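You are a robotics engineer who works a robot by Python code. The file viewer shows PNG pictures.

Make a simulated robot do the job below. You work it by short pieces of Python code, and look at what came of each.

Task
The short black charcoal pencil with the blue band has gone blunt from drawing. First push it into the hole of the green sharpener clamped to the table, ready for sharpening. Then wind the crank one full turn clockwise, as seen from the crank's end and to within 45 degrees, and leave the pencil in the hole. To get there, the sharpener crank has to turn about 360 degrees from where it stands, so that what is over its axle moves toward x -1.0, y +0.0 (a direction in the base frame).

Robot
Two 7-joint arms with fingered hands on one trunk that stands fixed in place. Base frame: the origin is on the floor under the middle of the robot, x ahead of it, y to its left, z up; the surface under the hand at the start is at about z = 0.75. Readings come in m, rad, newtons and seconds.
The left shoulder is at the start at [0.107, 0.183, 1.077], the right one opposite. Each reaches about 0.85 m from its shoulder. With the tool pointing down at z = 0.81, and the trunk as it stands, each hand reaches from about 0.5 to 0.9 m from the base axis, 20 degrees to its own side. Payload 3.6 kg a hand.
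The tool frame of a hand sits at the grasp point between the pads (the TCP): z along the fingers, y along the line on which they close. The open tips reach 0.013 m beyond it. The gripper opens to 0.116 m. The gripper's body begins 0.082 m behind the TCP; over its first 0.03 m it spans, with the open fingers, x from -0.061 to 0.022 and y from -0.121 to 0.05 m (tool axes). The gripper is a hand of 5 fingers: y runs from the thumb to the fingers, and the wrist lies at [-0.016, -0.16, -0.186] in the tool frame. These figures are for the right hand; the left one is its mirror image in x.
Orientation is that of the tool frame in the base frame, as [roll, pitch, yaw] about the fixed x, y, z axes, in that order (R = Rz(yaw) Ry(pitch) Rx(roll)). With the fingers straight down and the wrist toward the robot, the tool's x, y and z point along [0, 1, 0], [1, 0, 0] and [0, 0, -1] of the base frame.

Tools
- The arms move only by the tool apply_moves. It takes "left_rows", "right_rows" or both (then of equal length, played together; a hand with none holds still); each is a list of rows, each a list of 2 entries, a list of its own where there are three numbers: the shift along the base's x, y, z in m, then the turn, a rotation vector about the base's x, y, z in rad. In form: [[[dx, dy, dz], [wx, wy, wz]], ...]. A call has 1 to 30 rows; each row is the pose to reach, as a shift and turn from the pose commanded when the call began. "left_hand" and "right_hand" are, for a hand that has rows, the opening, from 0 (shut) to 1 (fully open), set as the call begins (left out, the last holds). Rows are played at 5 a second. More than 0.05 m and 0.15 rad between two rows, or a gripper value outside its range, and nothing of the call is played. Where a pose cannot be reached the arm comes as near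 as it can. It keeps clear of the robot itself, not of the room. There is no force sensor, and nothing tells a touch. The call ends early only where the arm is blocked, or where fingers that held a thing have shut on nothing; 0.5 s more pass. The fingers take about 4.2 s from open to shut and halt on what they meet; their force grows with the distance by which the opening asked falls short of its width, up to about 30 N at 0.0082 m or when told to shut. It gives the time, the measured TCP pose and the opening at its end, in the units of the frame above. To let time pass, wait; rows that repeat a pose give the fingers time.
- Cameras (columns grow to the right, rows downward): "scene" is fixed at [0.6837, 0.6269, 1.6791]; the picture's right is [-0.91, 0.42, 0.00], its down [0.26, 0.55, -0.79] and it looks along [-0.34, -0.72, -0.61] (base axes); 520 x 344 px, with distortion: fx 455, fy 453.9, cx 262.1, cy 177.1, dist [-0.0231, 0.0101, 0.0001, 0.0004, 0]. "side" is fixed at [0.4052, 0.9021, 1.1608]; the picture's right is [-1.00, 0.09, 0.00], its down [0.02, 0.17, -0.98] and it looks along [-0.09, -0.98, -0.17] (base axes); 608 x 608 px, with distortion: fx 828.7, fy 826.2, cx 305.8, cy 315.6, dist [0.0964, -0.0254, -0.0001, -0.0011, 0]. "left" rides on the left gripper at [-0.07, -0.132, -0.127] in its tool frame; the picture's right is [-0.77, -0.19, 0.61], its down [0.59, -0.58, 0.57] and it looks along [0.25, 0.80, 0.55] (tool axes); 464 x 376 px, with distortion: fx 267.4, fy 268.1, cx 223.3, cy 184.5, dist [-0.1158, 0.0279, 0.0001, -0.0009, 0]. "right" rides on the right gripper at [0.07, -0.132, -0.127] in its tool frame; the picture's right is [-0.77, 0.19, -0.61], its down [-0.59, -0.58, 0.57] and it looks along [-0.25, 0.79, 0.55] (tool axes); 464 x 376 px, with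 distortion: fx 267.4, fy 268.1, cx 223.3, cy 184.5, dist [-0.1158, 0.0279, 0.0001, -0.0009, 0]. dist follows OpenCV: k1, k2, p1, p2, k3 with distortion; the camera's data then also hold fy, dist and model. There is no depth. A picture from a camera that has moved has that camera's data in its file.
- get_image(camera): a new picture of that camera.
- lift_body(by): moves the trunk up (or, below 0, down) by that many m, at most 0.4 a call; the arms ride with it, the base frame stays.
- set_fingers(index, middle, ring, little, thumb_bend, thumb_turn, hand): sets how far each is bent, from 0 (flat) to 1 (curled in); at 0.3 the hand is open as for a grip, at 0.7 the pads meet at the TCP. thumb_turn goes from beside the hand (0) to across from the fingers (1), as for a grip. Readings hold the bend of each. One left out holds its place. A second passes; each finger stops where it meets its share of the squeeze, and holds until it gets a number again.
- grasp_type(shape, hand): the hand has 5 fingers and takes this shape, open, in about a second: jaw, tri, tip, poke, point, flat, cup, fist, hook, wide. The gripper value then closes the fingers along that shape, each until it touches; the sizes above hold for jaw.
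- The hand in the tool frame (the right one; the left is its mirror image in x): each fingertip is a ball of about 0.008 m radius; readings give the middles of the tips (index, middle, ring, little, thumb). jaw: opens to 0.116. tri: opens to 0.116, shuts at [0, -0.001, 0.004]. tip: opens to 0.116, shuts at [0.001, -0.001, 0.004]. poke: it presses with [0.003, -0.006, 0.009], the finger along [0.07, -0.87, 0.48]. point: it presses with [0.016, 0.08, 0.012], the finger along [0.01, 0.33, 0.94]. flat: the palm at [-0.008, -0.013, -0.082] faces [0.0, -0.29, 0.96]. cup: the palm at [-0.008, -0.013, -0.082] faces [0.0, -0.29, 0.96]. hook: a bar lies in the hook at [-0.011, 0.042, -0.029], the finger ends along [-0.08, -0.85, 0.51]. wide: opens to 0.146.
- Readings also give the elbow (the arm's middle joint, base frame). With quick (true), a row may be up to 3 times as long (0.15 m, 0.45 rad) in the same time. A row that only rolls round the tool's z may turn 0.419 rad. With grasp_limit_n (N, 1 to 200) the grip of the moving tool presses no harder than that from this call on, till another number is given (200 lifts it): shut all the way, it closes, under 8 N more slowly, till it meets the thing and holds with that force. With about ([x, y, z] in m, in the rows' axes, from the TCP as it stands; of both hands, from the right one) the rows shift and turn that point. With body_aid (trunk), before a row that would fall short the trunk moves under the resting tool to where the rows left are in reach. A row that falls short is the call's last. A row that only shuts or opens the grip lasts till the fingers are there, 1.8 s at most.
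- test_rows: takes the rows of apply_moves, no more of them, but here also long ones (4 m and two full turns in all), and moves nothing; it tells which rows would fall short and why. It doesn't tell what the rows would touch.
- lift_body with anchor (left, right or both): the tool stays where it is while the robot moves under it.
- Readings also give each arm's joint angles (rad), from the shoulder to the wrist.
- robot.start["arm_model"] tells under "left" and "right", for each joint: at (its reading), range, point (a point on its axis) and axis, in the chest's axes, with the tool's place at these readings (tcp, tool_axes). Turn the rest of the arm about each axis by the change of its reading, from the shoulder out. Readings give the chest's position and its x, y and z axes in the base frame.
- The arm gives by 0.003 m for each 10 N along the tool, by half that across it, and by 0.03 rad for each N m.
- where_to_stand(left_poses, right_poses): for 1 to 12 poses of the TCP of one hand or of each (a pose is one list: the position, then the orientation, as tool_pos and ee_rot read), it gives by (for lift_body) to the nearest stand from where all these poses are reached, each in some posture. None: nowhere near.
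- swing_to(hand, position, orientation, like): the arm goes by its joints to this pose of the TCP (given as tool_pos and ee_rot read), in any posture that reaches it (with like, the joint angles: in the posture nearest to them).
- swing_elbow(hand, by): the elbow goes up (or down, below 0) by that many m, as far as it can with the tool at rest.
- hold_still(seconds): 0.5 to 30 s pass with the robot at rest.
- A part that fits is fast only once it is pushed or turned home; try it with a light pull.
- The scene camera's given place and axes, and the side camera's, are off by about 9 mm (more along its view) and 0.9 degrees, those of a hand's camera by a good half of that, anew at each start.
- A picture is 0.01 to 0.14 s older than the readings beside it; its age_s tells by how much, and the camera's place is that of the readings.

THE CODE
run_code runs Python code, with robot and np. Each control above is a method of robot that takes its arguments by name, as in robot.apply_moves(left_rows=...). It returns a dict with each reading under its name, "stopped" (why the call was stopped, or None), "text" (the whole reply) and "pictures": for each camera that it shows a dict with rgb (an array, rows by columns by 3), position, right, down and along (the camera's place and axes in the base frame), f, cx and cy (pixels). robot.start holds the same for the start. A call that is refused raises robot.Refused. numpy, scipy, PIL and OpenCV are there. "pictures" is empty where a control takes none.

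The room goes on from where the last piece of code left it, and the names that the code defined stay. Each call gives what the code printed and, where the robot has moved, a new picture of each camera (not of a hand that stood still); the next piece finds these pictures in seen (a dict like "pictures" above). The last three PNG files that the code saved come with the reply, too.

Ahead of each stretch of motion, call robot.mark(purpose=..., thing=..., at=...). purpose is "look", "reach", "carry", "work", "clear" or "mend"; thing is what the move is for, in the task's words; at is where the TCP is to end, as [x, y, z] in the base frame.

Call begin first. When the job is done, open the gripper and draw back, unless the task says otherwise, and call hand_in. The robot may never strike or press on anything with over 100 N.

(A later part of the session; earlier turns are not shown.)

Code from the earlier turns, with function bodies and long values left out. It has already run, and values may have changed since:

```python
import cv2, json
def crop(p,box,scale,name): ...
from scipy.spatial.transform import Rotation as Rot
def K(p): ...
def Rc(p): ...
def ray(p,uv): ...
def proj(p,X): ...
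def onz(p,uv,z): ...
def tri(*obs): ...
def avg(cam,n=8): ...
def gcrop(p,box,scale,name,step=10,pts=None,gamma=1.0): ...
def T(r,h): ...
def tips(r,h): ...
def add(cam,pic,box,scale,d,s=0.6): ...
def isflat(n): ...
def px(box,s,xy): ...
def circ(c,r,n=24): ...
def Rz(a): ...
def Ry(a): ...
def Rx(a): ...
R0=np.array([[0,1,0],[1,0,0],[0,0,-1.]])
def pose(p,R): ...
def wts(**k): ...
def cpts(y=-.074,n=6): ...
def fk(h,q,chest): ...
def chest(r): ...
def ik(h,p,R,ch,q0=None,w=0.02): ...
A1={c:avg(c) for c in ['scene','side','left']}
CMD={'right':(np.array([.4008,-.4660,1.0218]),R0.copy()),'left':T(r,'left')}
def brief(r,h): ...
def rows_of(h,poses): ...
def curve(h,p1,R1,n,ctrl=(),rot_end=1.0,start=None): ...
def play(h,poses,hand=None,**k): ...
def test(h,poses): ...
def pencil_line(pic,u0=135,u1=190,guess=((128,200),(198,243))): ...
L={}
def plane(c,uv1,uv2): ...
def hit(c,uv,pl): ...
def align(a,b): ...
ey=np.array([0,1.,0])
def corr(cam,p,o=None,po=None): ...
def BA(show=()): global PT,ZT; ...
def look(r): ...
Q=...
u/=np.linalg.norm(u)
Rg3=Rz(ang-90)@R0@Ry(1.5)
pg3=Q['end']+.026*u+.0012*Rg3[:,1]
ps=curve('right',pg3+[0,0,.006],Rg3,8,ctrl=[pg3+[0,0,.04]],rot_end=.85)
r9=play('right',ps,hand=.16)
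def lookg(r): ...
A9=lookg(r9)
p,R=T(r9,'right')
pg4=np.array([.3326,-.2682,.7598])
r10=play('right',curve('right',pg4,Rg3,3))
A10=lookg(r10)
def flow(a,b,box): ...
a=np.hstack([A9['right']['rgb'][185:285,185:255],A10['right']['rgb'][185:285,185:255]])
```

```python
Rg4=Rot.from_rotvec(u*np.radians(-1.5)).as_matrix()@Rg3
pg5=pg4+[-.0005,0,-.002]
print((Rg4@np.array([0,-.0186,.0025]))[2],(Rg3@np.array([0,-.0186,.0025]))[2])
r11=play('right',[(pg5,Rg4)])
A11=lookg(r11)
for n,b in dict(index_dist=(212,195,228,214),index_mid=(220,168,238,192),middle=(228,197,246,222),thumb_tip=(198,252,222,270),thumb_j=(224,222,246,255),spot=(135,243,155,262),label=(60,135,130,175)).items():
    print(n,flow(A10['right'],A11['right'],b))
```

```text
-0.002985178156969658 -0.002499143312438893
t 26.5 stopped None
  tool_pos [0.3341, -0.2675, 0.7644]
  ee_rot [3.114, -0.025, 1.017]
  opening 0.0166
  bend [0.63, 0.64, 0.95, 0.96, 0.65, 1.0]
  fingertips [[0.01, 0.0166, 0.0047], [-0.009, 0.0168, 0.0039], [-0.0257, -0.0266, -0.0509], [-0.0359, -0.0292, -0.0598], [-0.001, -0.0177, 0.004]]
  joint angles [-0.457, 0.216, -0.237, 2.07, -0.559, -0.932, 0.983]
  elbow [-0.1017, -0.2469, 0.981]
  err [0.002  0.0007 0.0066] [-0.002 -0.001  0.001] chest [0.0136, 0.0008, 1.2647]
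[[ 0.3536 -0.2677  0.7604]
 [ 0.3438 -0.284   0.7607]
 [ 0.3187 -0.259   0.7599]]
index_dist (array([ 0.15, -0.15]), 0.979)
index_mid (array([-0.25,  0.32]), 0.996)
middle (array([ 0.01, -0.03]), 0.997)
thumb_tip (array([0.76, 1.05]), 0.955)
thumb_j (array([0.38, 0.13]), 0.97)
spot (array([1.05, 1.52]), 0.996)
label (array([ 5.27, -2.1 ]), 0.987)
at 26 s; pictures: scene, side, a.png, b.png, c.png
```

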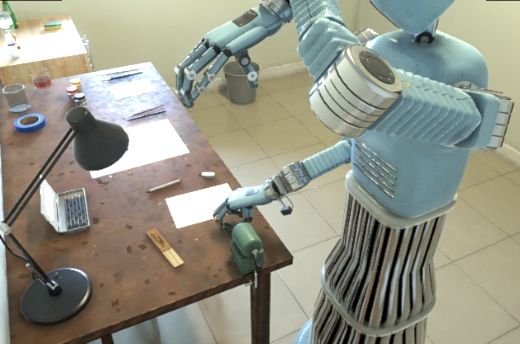

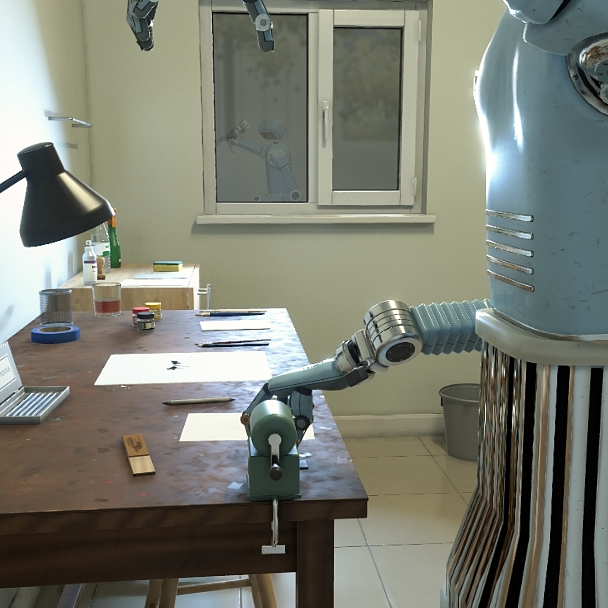

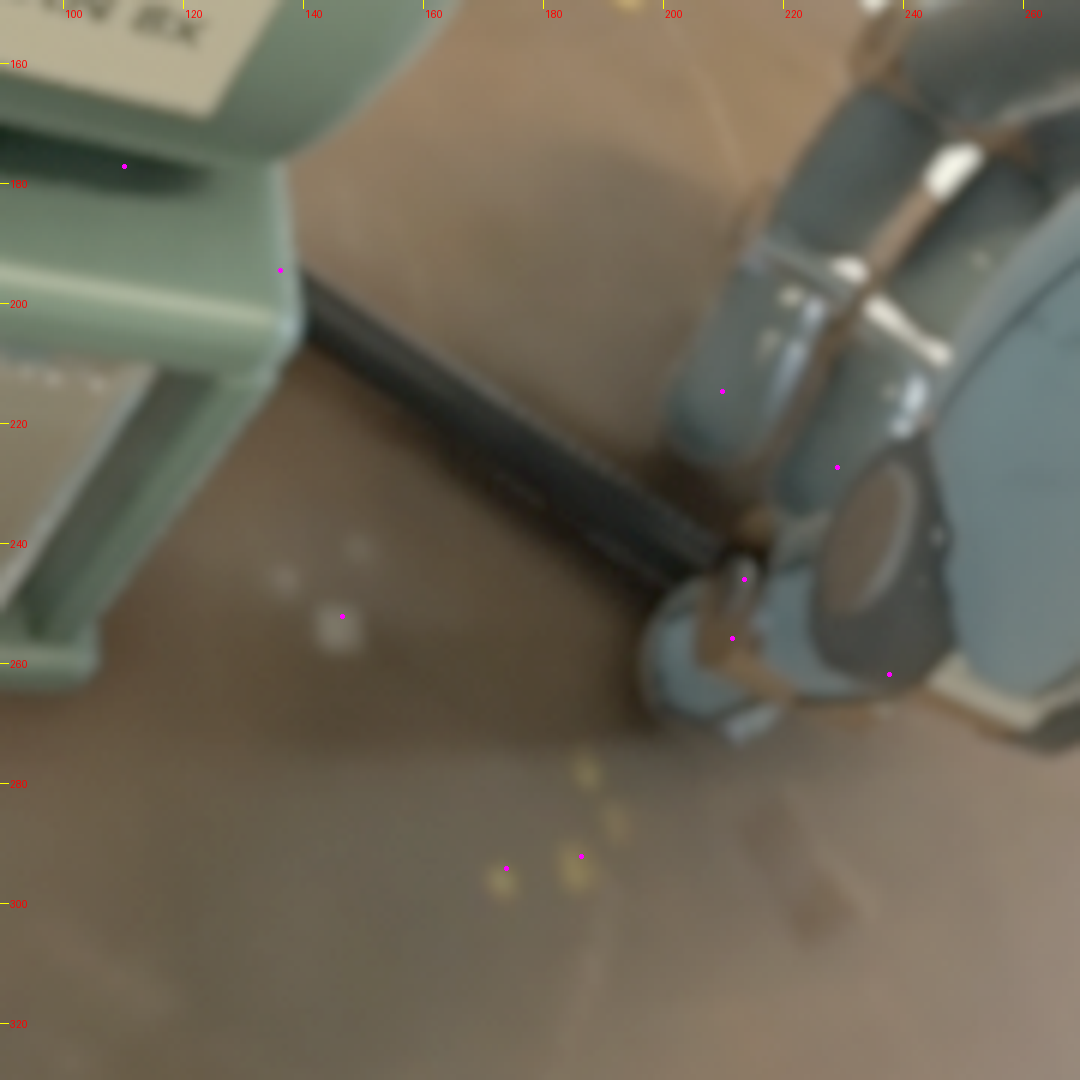

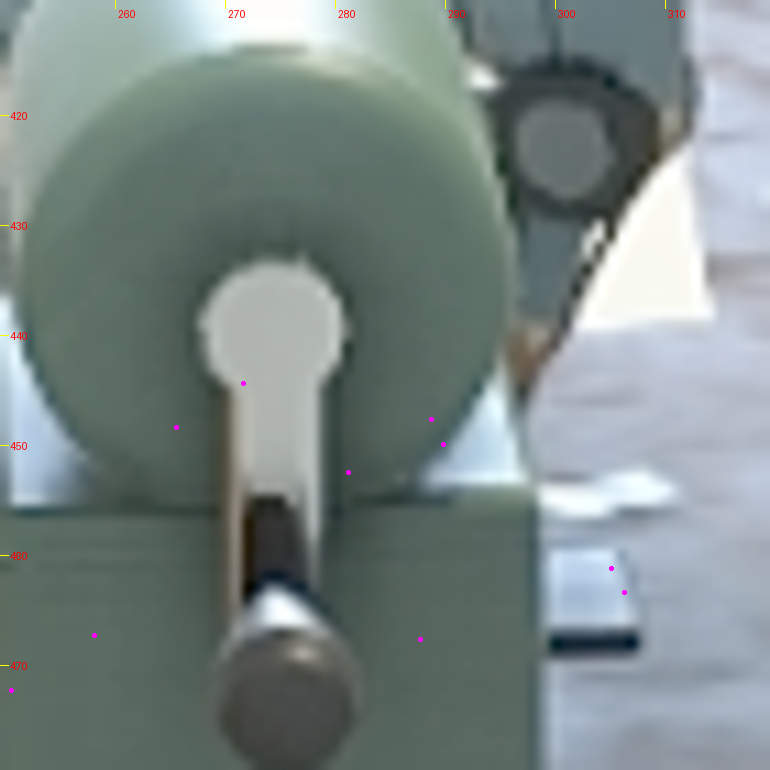

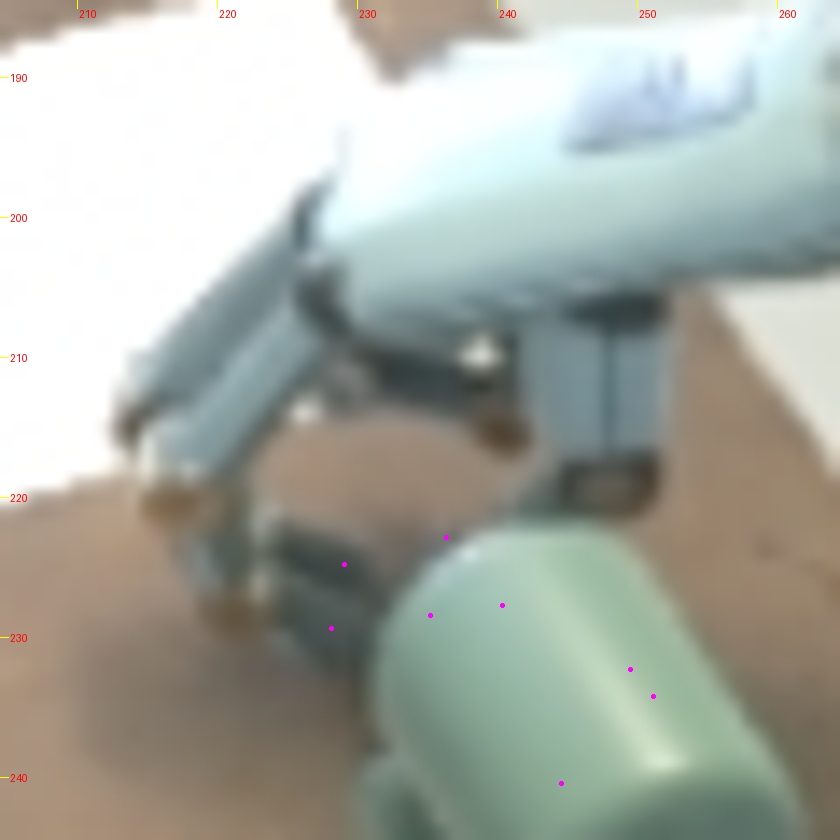

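```python
Rg5=Rot.from_rotvec(u*np.radians(2.0)).as_matrix()@Rg3
pg6=np.array([.3321,-.2682,.7612])
robot.mark(purpose='mend',thing='short black charcoal pencil with the blue band',at=[float(v) for v in pg6])
r12=play('right',[(pg6,Rg5)]*4,hand=0.0,grasp_limit_n=6)
A12=lookg(r12)
```

```text
t 27.7 stopped None
  tool_pos [0.3328, -0.2702, 0.7621]
  ee_rot [-3.111, -0.022, 1.012]
  opening 0.003
  bend [0.7, 0.7, 0.95, 0.96, 0.66, 1.0]
  fingertips [[0.0099, 0.0053, 0.0044], [-0.0089, 0.0062, 0.0049], [-0.0257, -0.0266, -0.0509], [-0.037, -0.0291, -0.0612], [-0.0003, -0.0131, 0.0039]]
  joint angles [-0.435, 0.236, -0.223, 2.086, -0.471, -0.998, 0.937]
  elbow [-0.0903, -0.2531, 0.9818]
  err [ 0.0007 -0.002   0.0009] [-0.006 -0.001 -0.003] chest [0.0143, 0.0003, 1.2646]
[[ 0.3425 -0.2645  0.7578]
 [ 0.3333 -0.2809  0.7568]
 [ 0.3215 -0.2634  0.7586]]
at 28 s; pictures: scene, right, side, a.png, b.png, c.png
```

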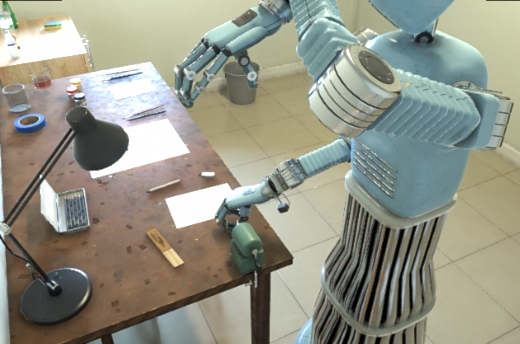

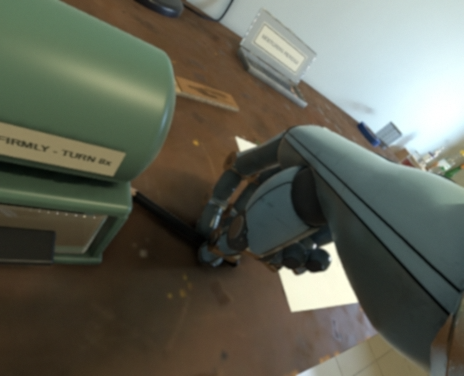

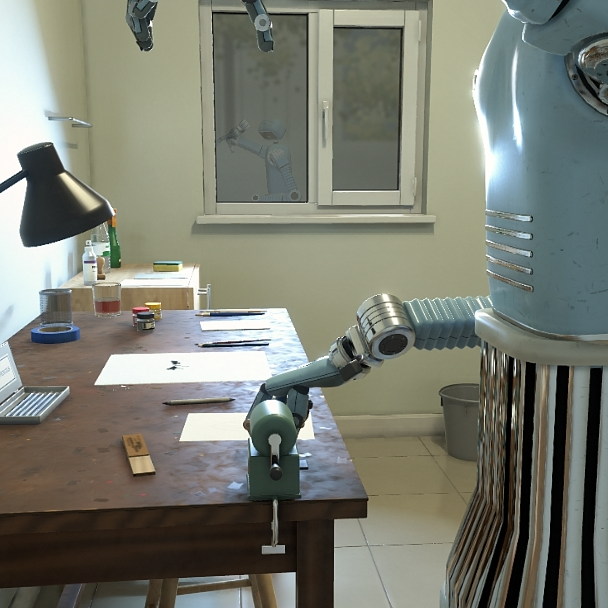

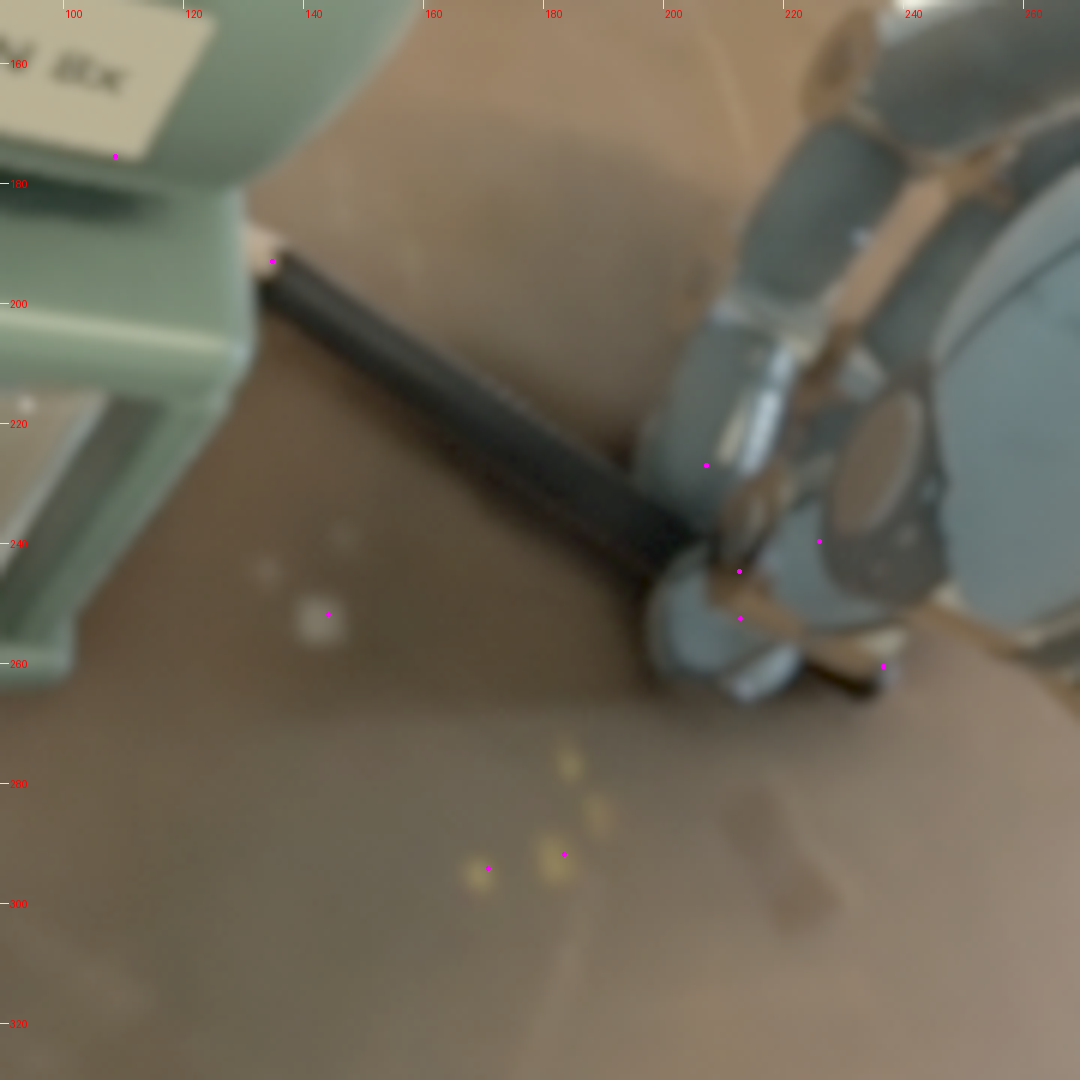

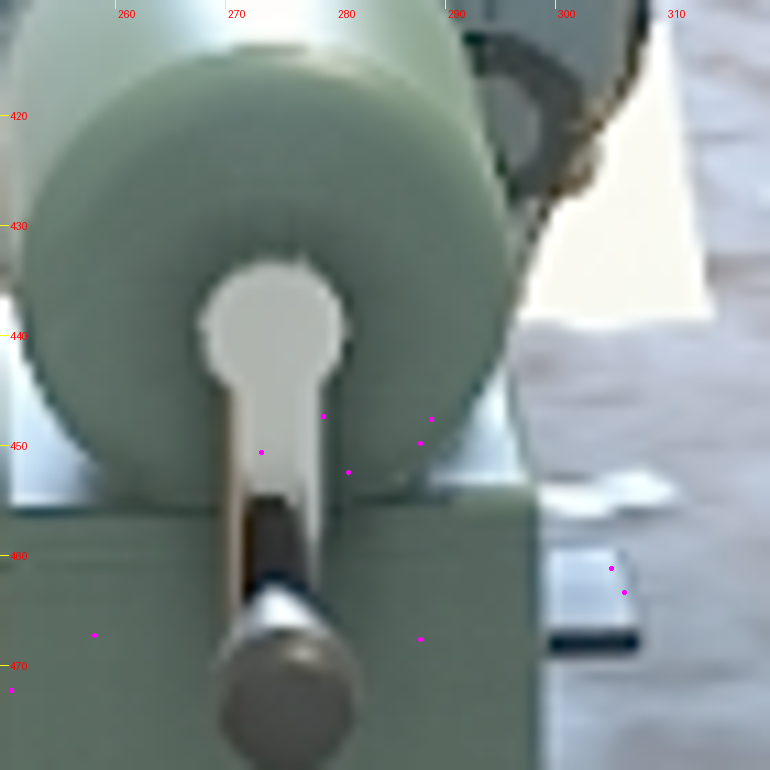

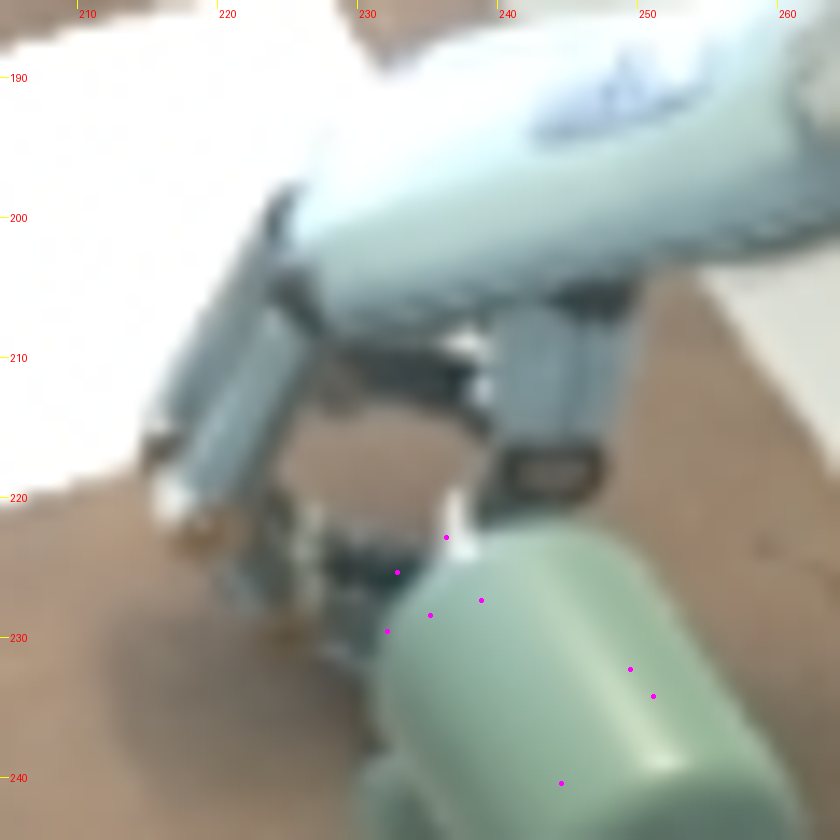

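```python
p,R=T(r12,'right')
for n in ('tip','cone','end'): L[n]=R.T@(Q[n]-p)
print(L); ax=L['tip']-L['end'];ax/=np.linalg.norm(ax)
H=np.array([.3503,-.1868,.8300])
Ri=Ry(8)@align(R0@ax,ey)@R0
p2=H+[0,-.013,.001]-Ri@L['tip']
p0=CMD['right'][0]
ps=curve('right',p2,Ri,8,ctrl=[p0+[0,-.012,.035],p2+[-.005,-.012,-.005]])
print(np.array([q+Rr@L['tip'] for q,Rr in ps]))
robot.mark(purpose='carry',thing='short black charcoal pencil with the blue band',at=[float(v) for v in p2])
r13=play('right',ps)
A13=look(r13)
```

```text
{'tip': array([ 0.0888, -0.0023,  0.0115]), 'cone': array([ 0.0675, -0.002 ,  0.011 ]), 'end': array([-0.0249, -0.0017,  0.009 ])}
[[ 0.3739 -0.1921  0.7595]
 [ 0.3699 -0.1943  0.7717]
 [ 0.366  -0.1977  0.7868]
 [ 0.3625 -0.2012  0.8022]
 [ 0.3592 -0.2034  0.8153]
 [ 0.3559 -0.2036  0.8244]
 [ 0.3526 -0.2019  0.8292]
 [ 0.3503 -0.1998  0.831 ]]
t 29.6 stopped None
  tool_pos [0.354, -0.289, 0.8391]
  ee_rot [-3.002, -0.01, 1.559]
  opening 0.008
  bend [0.71, 0.71, 1.0, 1.0, 0.64, 1.0]
  fingertips [[0.0088, 0.0048, 0.0037], [-0.0087, 0.0049, 0.0053], [-0.0259, -0.0256, -0.0639], [-0.0387, -0.0265, -0.0725], [0.0, -0.0123, 0.003]]
  joint angles [-0.342, 0.819, -0.126, 2.248, 0.354, -0.991, 0.569]
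  elbow [-0.047, -0.4162, 1.0575]
  err [ 0.0005 -0.0002 -0.0011] [-0.011 -0.    -0.004] chest [0.0144, -0.0002, 1.2645]
[[ 0.3511 -0.2001  0.8289]
 [ 0.3513 -0.2213  0.8292]
 [ 0.3507 -0.3138  0.8302]]
at 30 s; pictures: scene, right, side, a.png, b.png, c.png
```

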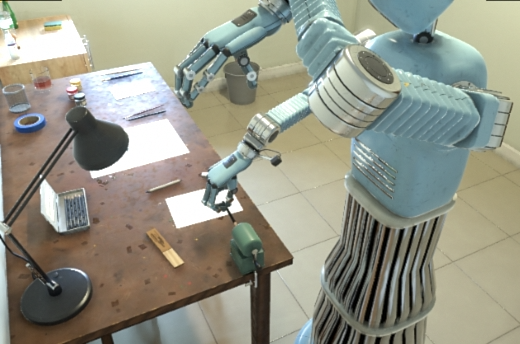

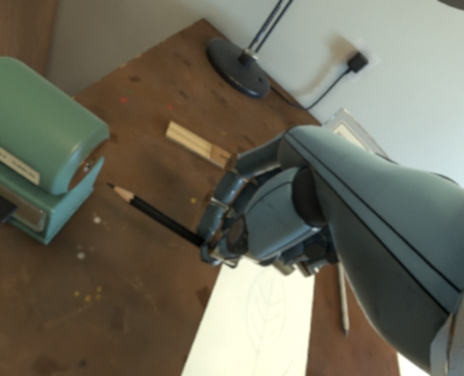

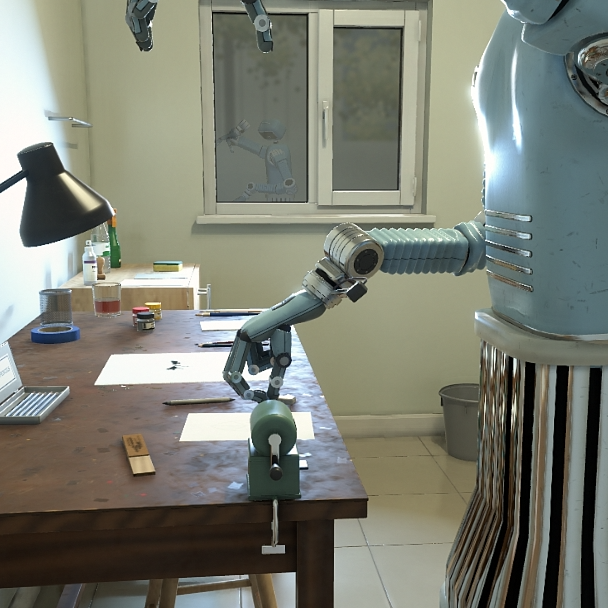

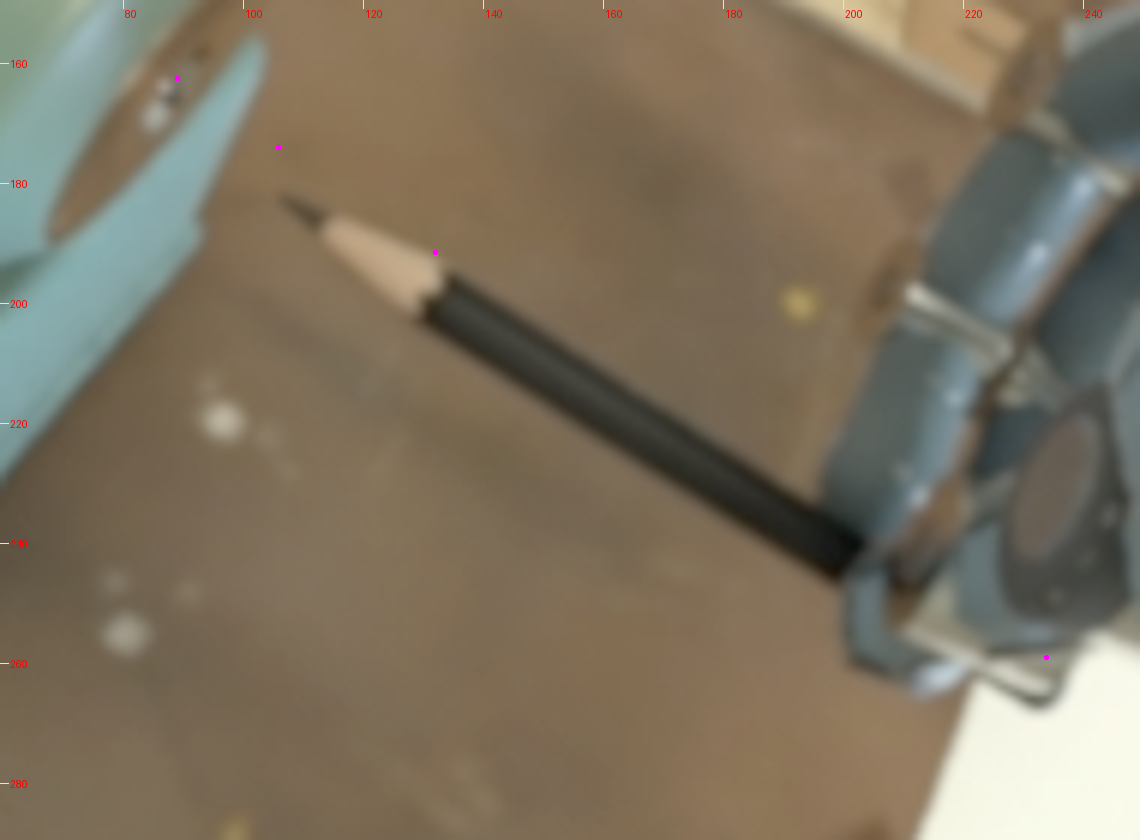

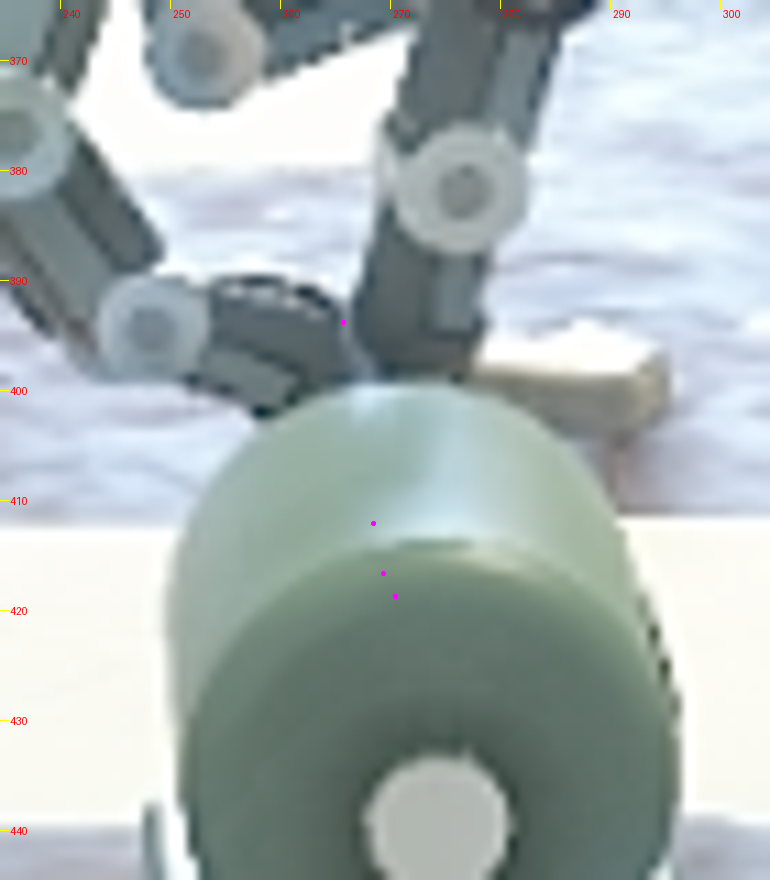

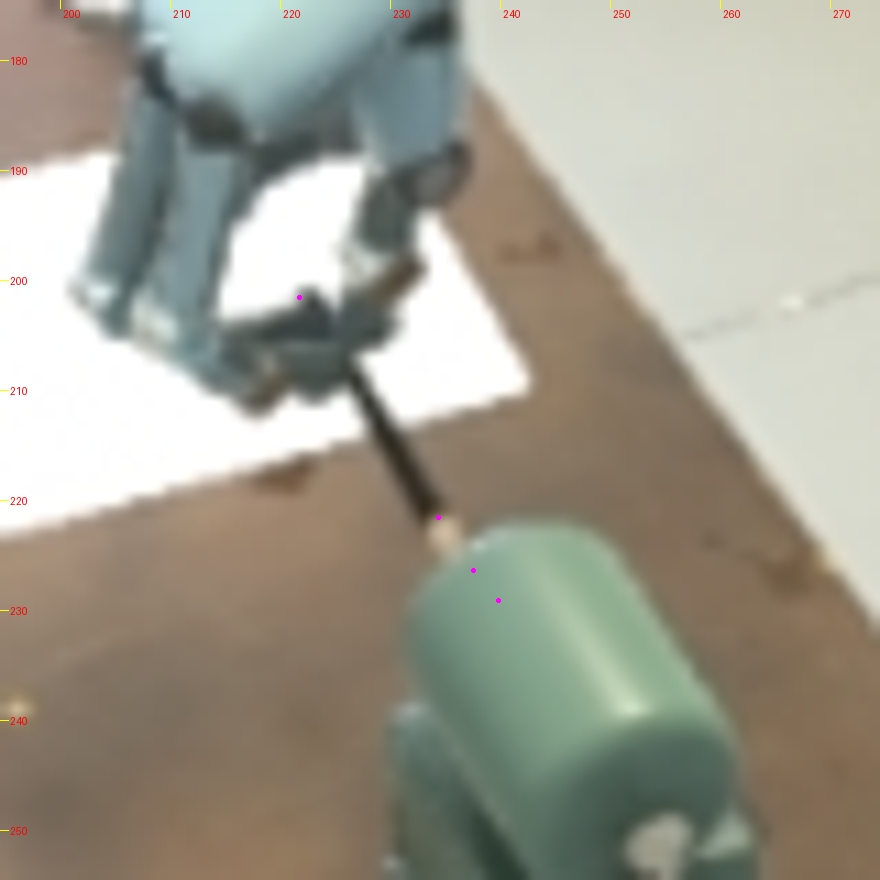

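```python
gcrop(A13['right'],(55,125,145,215),11,'a.png',gamma=.8)
gcrop(A13['right'],(0,60,360,350),4,'b.png',step=20,gamma=.7)
A13['scene']=avg('scene',24)
gcrop(A13['scene'],(215,195,255,235),22,'c.png',gamma=.8)
```

```text
at 30 s; pictures: a.png, b.png, c.png
```

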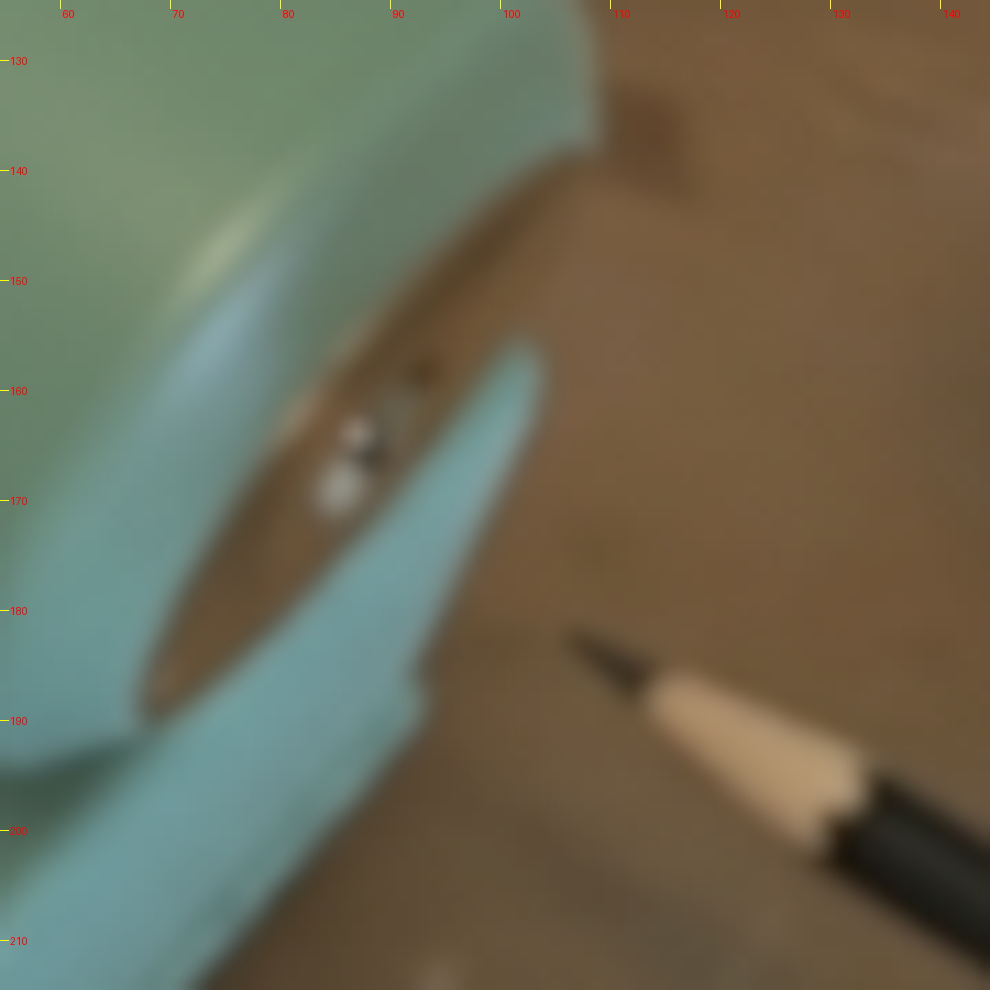

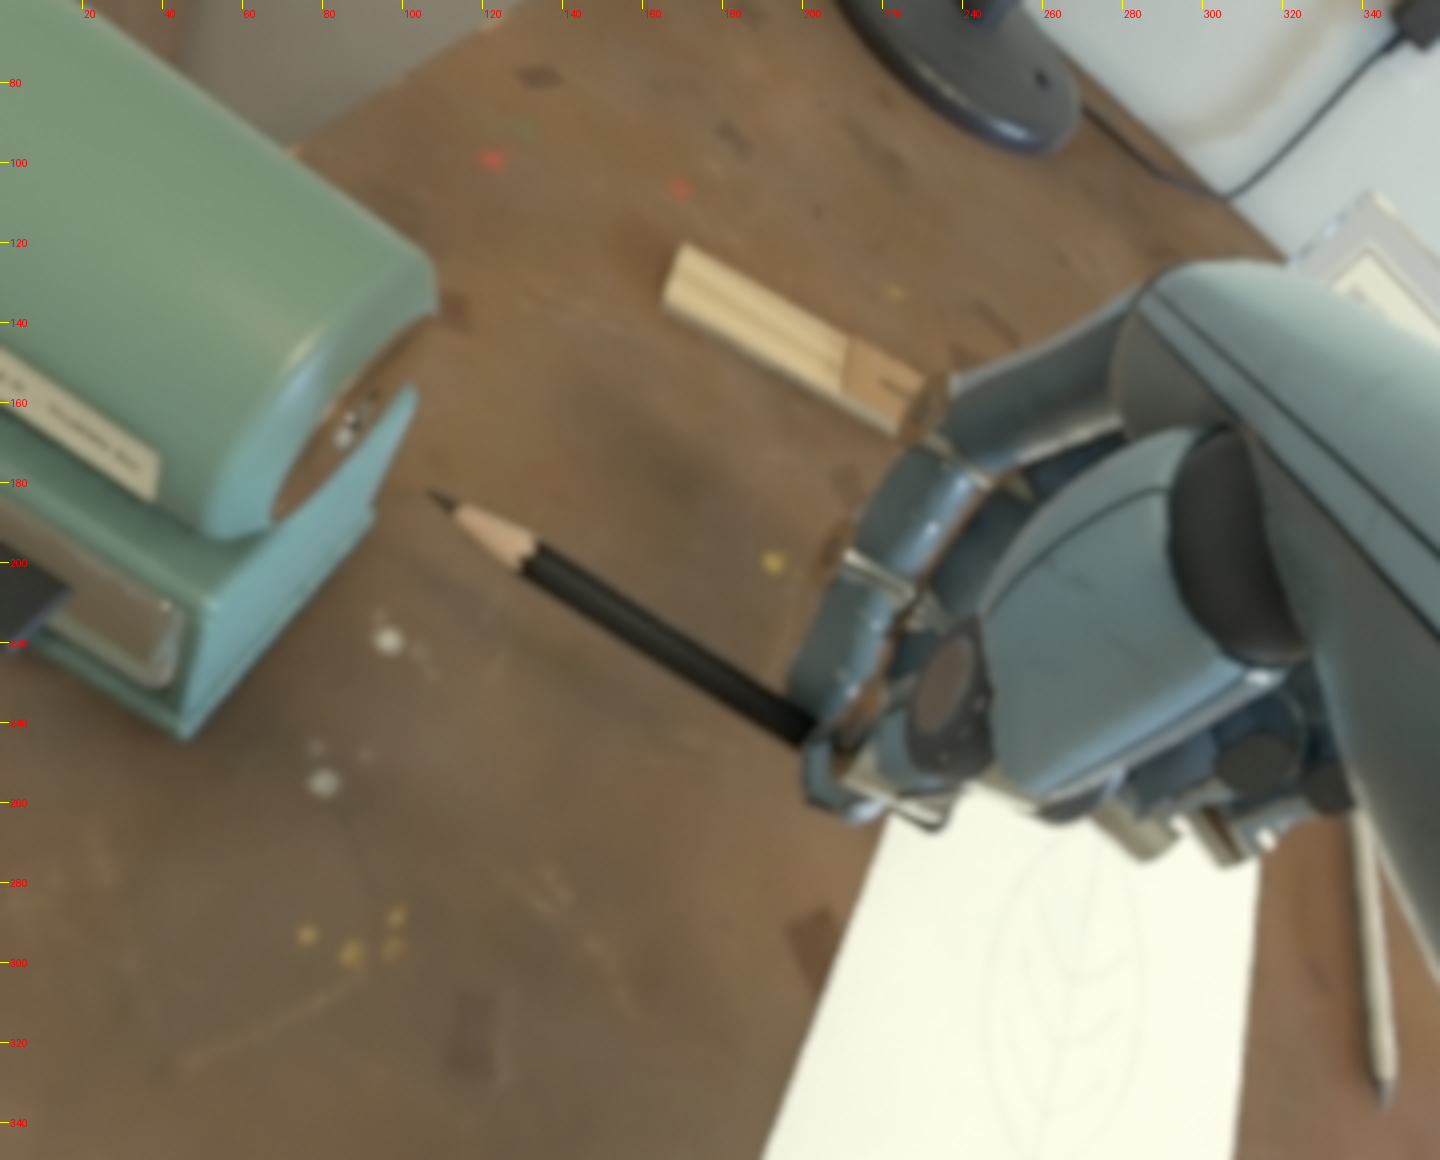

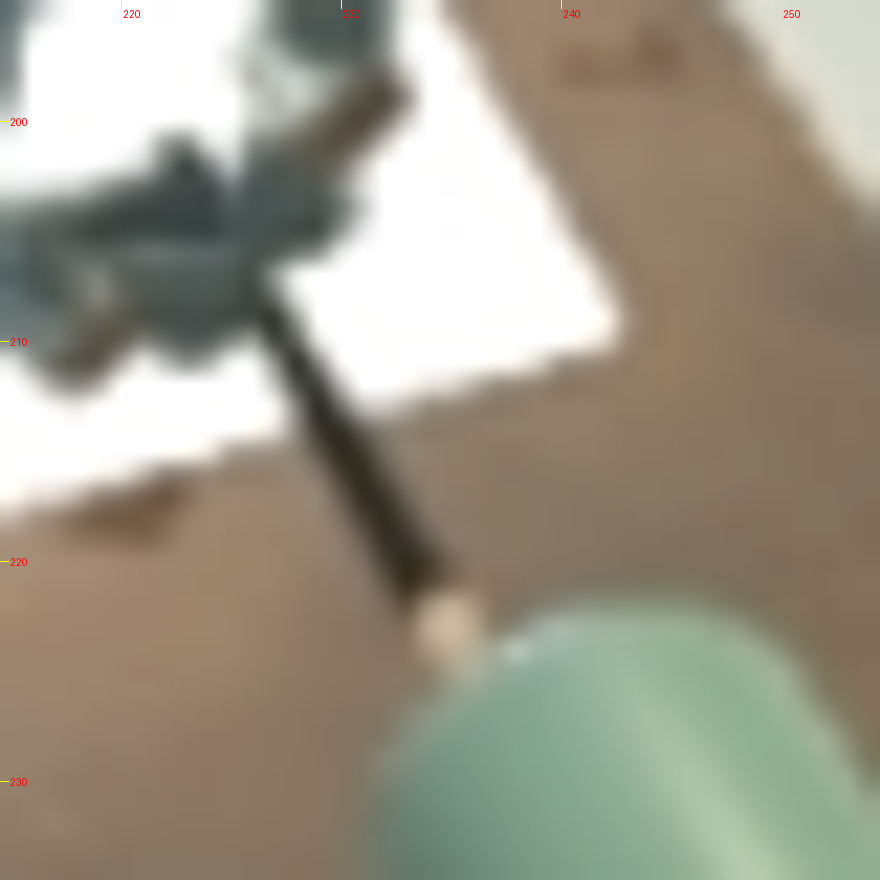

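```python
add('right',A13['right'],(0,60),4,dict(r2=(492,160),r1=(679,188),d6=(734,139),y2=(896,292),y1=(772,562),sb4=(684,242),sb3=(662,299),w2=(323,783),w3=(388,640),y4=(307,935),y5=(350,953),y6=(397,916),w4=(316,748),st2=(1386,1110)))
add('right',A13['right'],(55,125),11,dict(Hole=(372,440),Stip=(560,634),Scone=(852,815)))
add('scene',A13['scene'],(215,195),22,dict(Scone=(430,596)),.4)
BA()
cr=corr('right',A13['right']);cc=corr('scene',A13['scene'])
pl1=plane(cr,px((55,125),11,(560,634)),px((60,150),6,(820,542)))
pl2=plane(cc,px((215,195),22,(178,155)),px((215,195),22,(415,570)))
pl3=plane(cc,px((215,195),22,(272,322)),px((215,195),22,(415,570)))
for b in (pl2,pl3):
    dd=np.cross(pl1[1],b[1]);dd/=np.linalg.norm(dd)*np.sign(dd[1]);print(dd,hit(cr,px((55,125),11,(560,634)),b),hit(cr,px((55,125),11,(852,815)),b))
p,R=T(r13,'right'); t=tips(r13,'right'); print(t)
E=hit(cc,px((215,195),22,(176,150)),pl1); print(E,R.T@(E-p))
# barrel axis from the two silhouettes in the scene picture
c0=corr('scene',A1['scene']); gcrop(c0,(225,215,270,262),20,'a.png',gamma=.8,pts=proj(c0,np.vstack([circ([.3503,y,.8303],.0285,40) for y in(-.178,-.11)])))
c0=corr('side',A1['side']); gcrop(c0,(240,392,305,462),14,'b.png',gamma=.8,pts=proj(c0,np.vstack([circ([.3503,y,.8303],.0285,40) for y in(-.178,-.11)])))
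gcrop(cr,(0,40,150,220),6,'c.png',gamma=.8,pts=proj(cr,np.vstack([circ([.3503,y,.8303],.0285,40) for y in(-.178,-.11)]+[circ([.3503,-.1868,.8303],.0225,30),circ([.3503,-.1868,.8303],.005,10)])))
```

```text
scene rms 0.27 []
right rms 0.17 []
left rms 0.2 []
side rms 0.34 [('LL0', array([-1.5,  0.6]))]
right rms 0.16 []
side rms 0.35 []
right rms 0.12 []
side rms 0.11 []
scene rms 0.09 []
right rms 0.14 []
right rms 0.13 []
scene rms 0.21 []
ZT 0.7486371898581473 0.0011356711956969033
{'scene': array([ 0.0011,  0.0039, -0.0088, -0.0016, -0.0137, -0.0114]), 'side': array([-0.0008, -0.0026,  0.0046, -0.0005, -0.0076, -0.0008]), 'left': array([0.001 , 0.0023, 0.0032, 0.0087, 0.002 , 0.0023]), 'right': array([ 0.0046, -0.0002, -0.0044, -0.0013,  0.0009,  0.0002])}
B1 [ 0.3801 -0.1077  0.8067] [0.0011 0.0032 0.0018]
B2 [ 0.3194 -0.1054  0.8075] [0.0012 0.0033 0.0018]
Hole [ 0.3502 -0.1872  0.83  ] [0.0019 0.0015 0.003 ]
Hub [ 0.3503 -0.0952  0.8313] [0.0011 0.0031 0.0017]
Knob [ 0.3505 -0.0676  0.7968] [0.0012 0.0031 0.0018]
Pband [ 0.3549 -0.7438  0.7525] [0.0011 0.0023 0.002 ]
Pcone [ 0.4181 -0.7145  0.7527] [0.0011 0.0019 0.0018]
Pend [ 0.3327 -0.7517  0.7525] [0.0015 0.0069 0.0027]
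Ptip [ 0.4378 -0.7066  0.7525] [0.0012 0.0018 0.0018]
Qcone [ 0.3493 -0.2591  0.8413] [0.0009 0.0012 0.0011]
Qtip [ 0.3473 -0.238   0.8386] [0.0017 0.0012 0.0028]
Scone [ 0.3503 -0.2242  0.8256] [0.0011 0.0012 0.0015]
tc [ 0.2309 -0.0992  0.7486] [0.0014 0.0023 0.0012]
tc2 [ 0.9437 -0.1041  0.7486] [0.0039 0.0025 0.0012]
tc3 [ 0.2293 -1.597   0.7487] [0.0028 0.0095 0.0012]
[ 0.0196  0.9976 -0.067 ] [ 0.3508 -0.2025  0.8232] [ 0.3505 -0.2242  0.8251]
[ 0.0174  0.9978 -0.0638] [ 0.3507 -0.2025  0.8233] [ 0.3505 -0.2242  0.8251]
[[ 0.3583 -0.2802  0.8349]
 [ 0.358  -0.2977  0.8331]
 [ 0.3372 -0.3154  0.9057]
 [ 0.3374 -0.3283  0.9142]
 [ 0.3414 -0.2888  0.8378]]
[ 0.3486 -0.3135  0.8307] [-0.0246 -0.004   0.0088]
at 30 s; pictures: a.png, b.png, c.png
```

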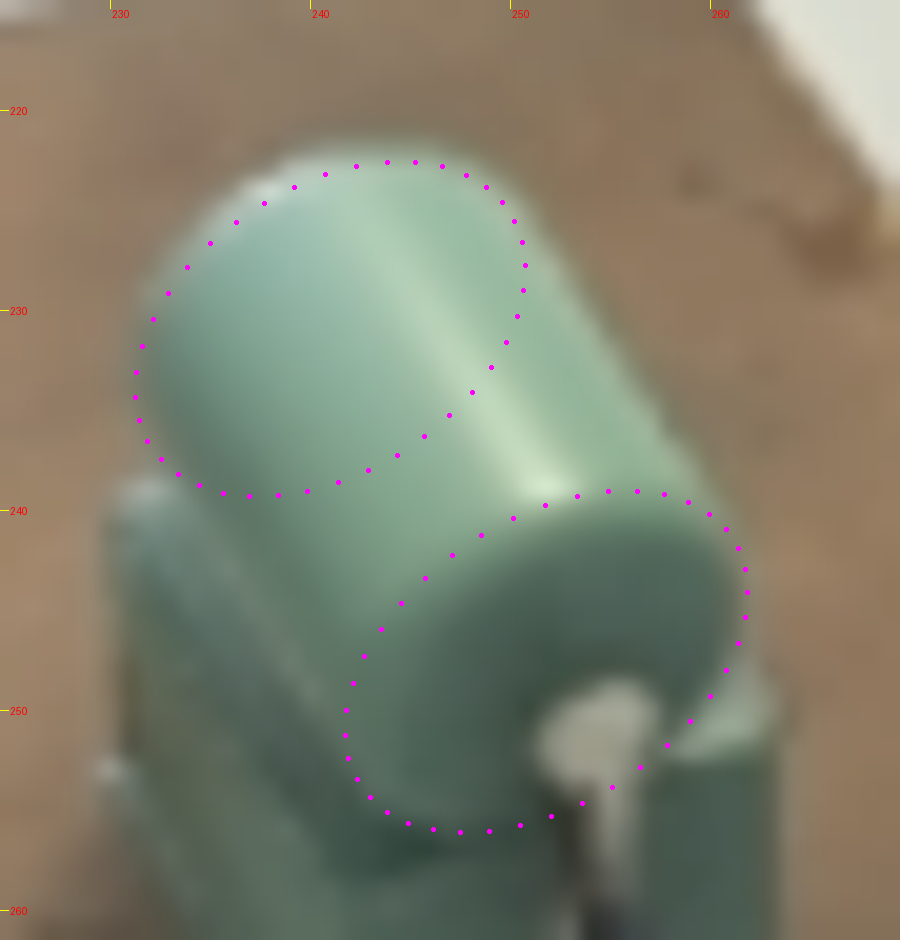

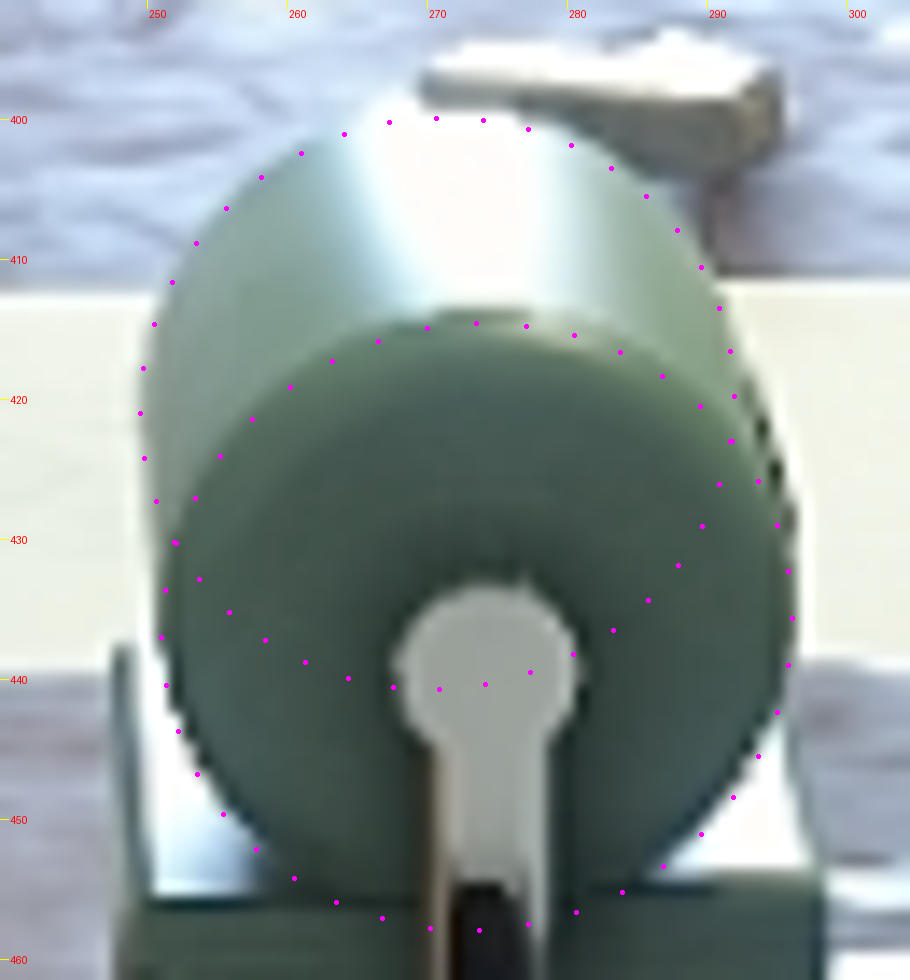

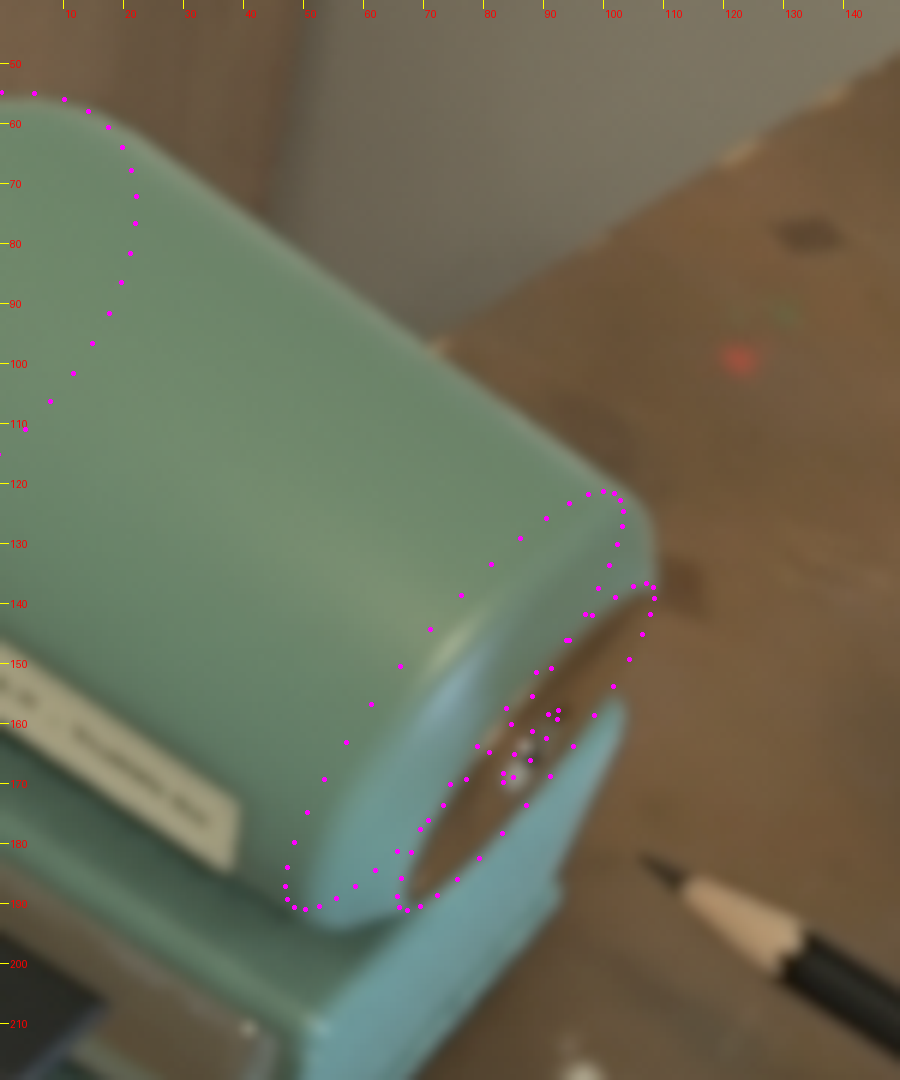

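```python
H=np.array([.3502,-.1872,.8303])
p,R=T(r13,'right'); CMD['right']=(p,R)
dd=np.array([.018,.9977,-.065]);dd/=np.linalg.norm(dd); tipW=np.array([.3507,-.2025,.8234])
L['tip']=R.T@(tipW-p); ax=R.T@dd; L['cone']=L['tip']-.0215*ax; L['end']=L['tip']-.1135*ax; print(L)
Ri=align(dd,ey)@R
def ins(d,dx=0,dz=0): return (H+[dx,d,dz]-Ri@L['tip'],Ri)
ps=curve('right',*ins(-.011,0,.0006),2)+[ins(d,0,.0006) for d in(-.006,0,.006,.012)]
robot.mark(purpose='carry',thing='short black charcoal pencil with the blue band',at=[float(v) for v in ins(.04)[0]])
r14=play('right',ps)
def look(r):
    A={c:avg(c) for c in ['side','right','scene']}
    p,R=T(r,'right'); W=np.array([p+R@L[n] for n in('tip','cone','end')]);print(W)
    mod=np.vstack([[H],W])
    c=corr('right',A['right']); gcrop(c,(80,140,260,280),6,'a.png',step=20,gamma=.6,pts=proj(c,mod))
    c=corr('scene',A['scene']); gcrop(c,(205,185,275,255),12,'c.png',gamma=.8,pts=proj(c,mod))
    return A
A14=look(r14)
```

```text
{'tip': array([ 0.0863, -0.002 ,  0.017 ]), 'cone': array([ 0.0649, -0.0023,  0.0154]), 'end': array([-0.0269, -0.0039,  0.0087])}
t 31.1 stopped None
  tool_pos [0.3535, -0.2651, 0.8422]
  ee_rot [-3.007, -0.076, 1.575]
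  opening 0.008
  bend [0.71, 0.71, 1.0, 1.0, 0.64, 1.0]
  fingertips [[0.0088, 0.0048, 0.0037], [-0.0087, 0.0049, 0.0053], [-0.0259, -0.0256, -0.0639], [-0.0387, -0.0265, -0.0725], [0.0, -0.0123, 0.003]]
  joint angles [-0.333, 0.798, -0.145, 2.26, 0.386, -0.977, 0.574]
  elbow [-0.0437, -0.4114, 1.0523]
  err [-0.0016 -0.0026  0.0013] [ 0.001 -0.005 -0.002] chest [0.0142, 0.0001, 1.2645]
[[ 0.3489 -0.1778  0.8322]
 [ 0.3488 -0.1993  0.8322]
 [ 0.3486 -0.2913  0.8321]]
at 31 s; pictures: scene, right, side, a.png, c.png
```

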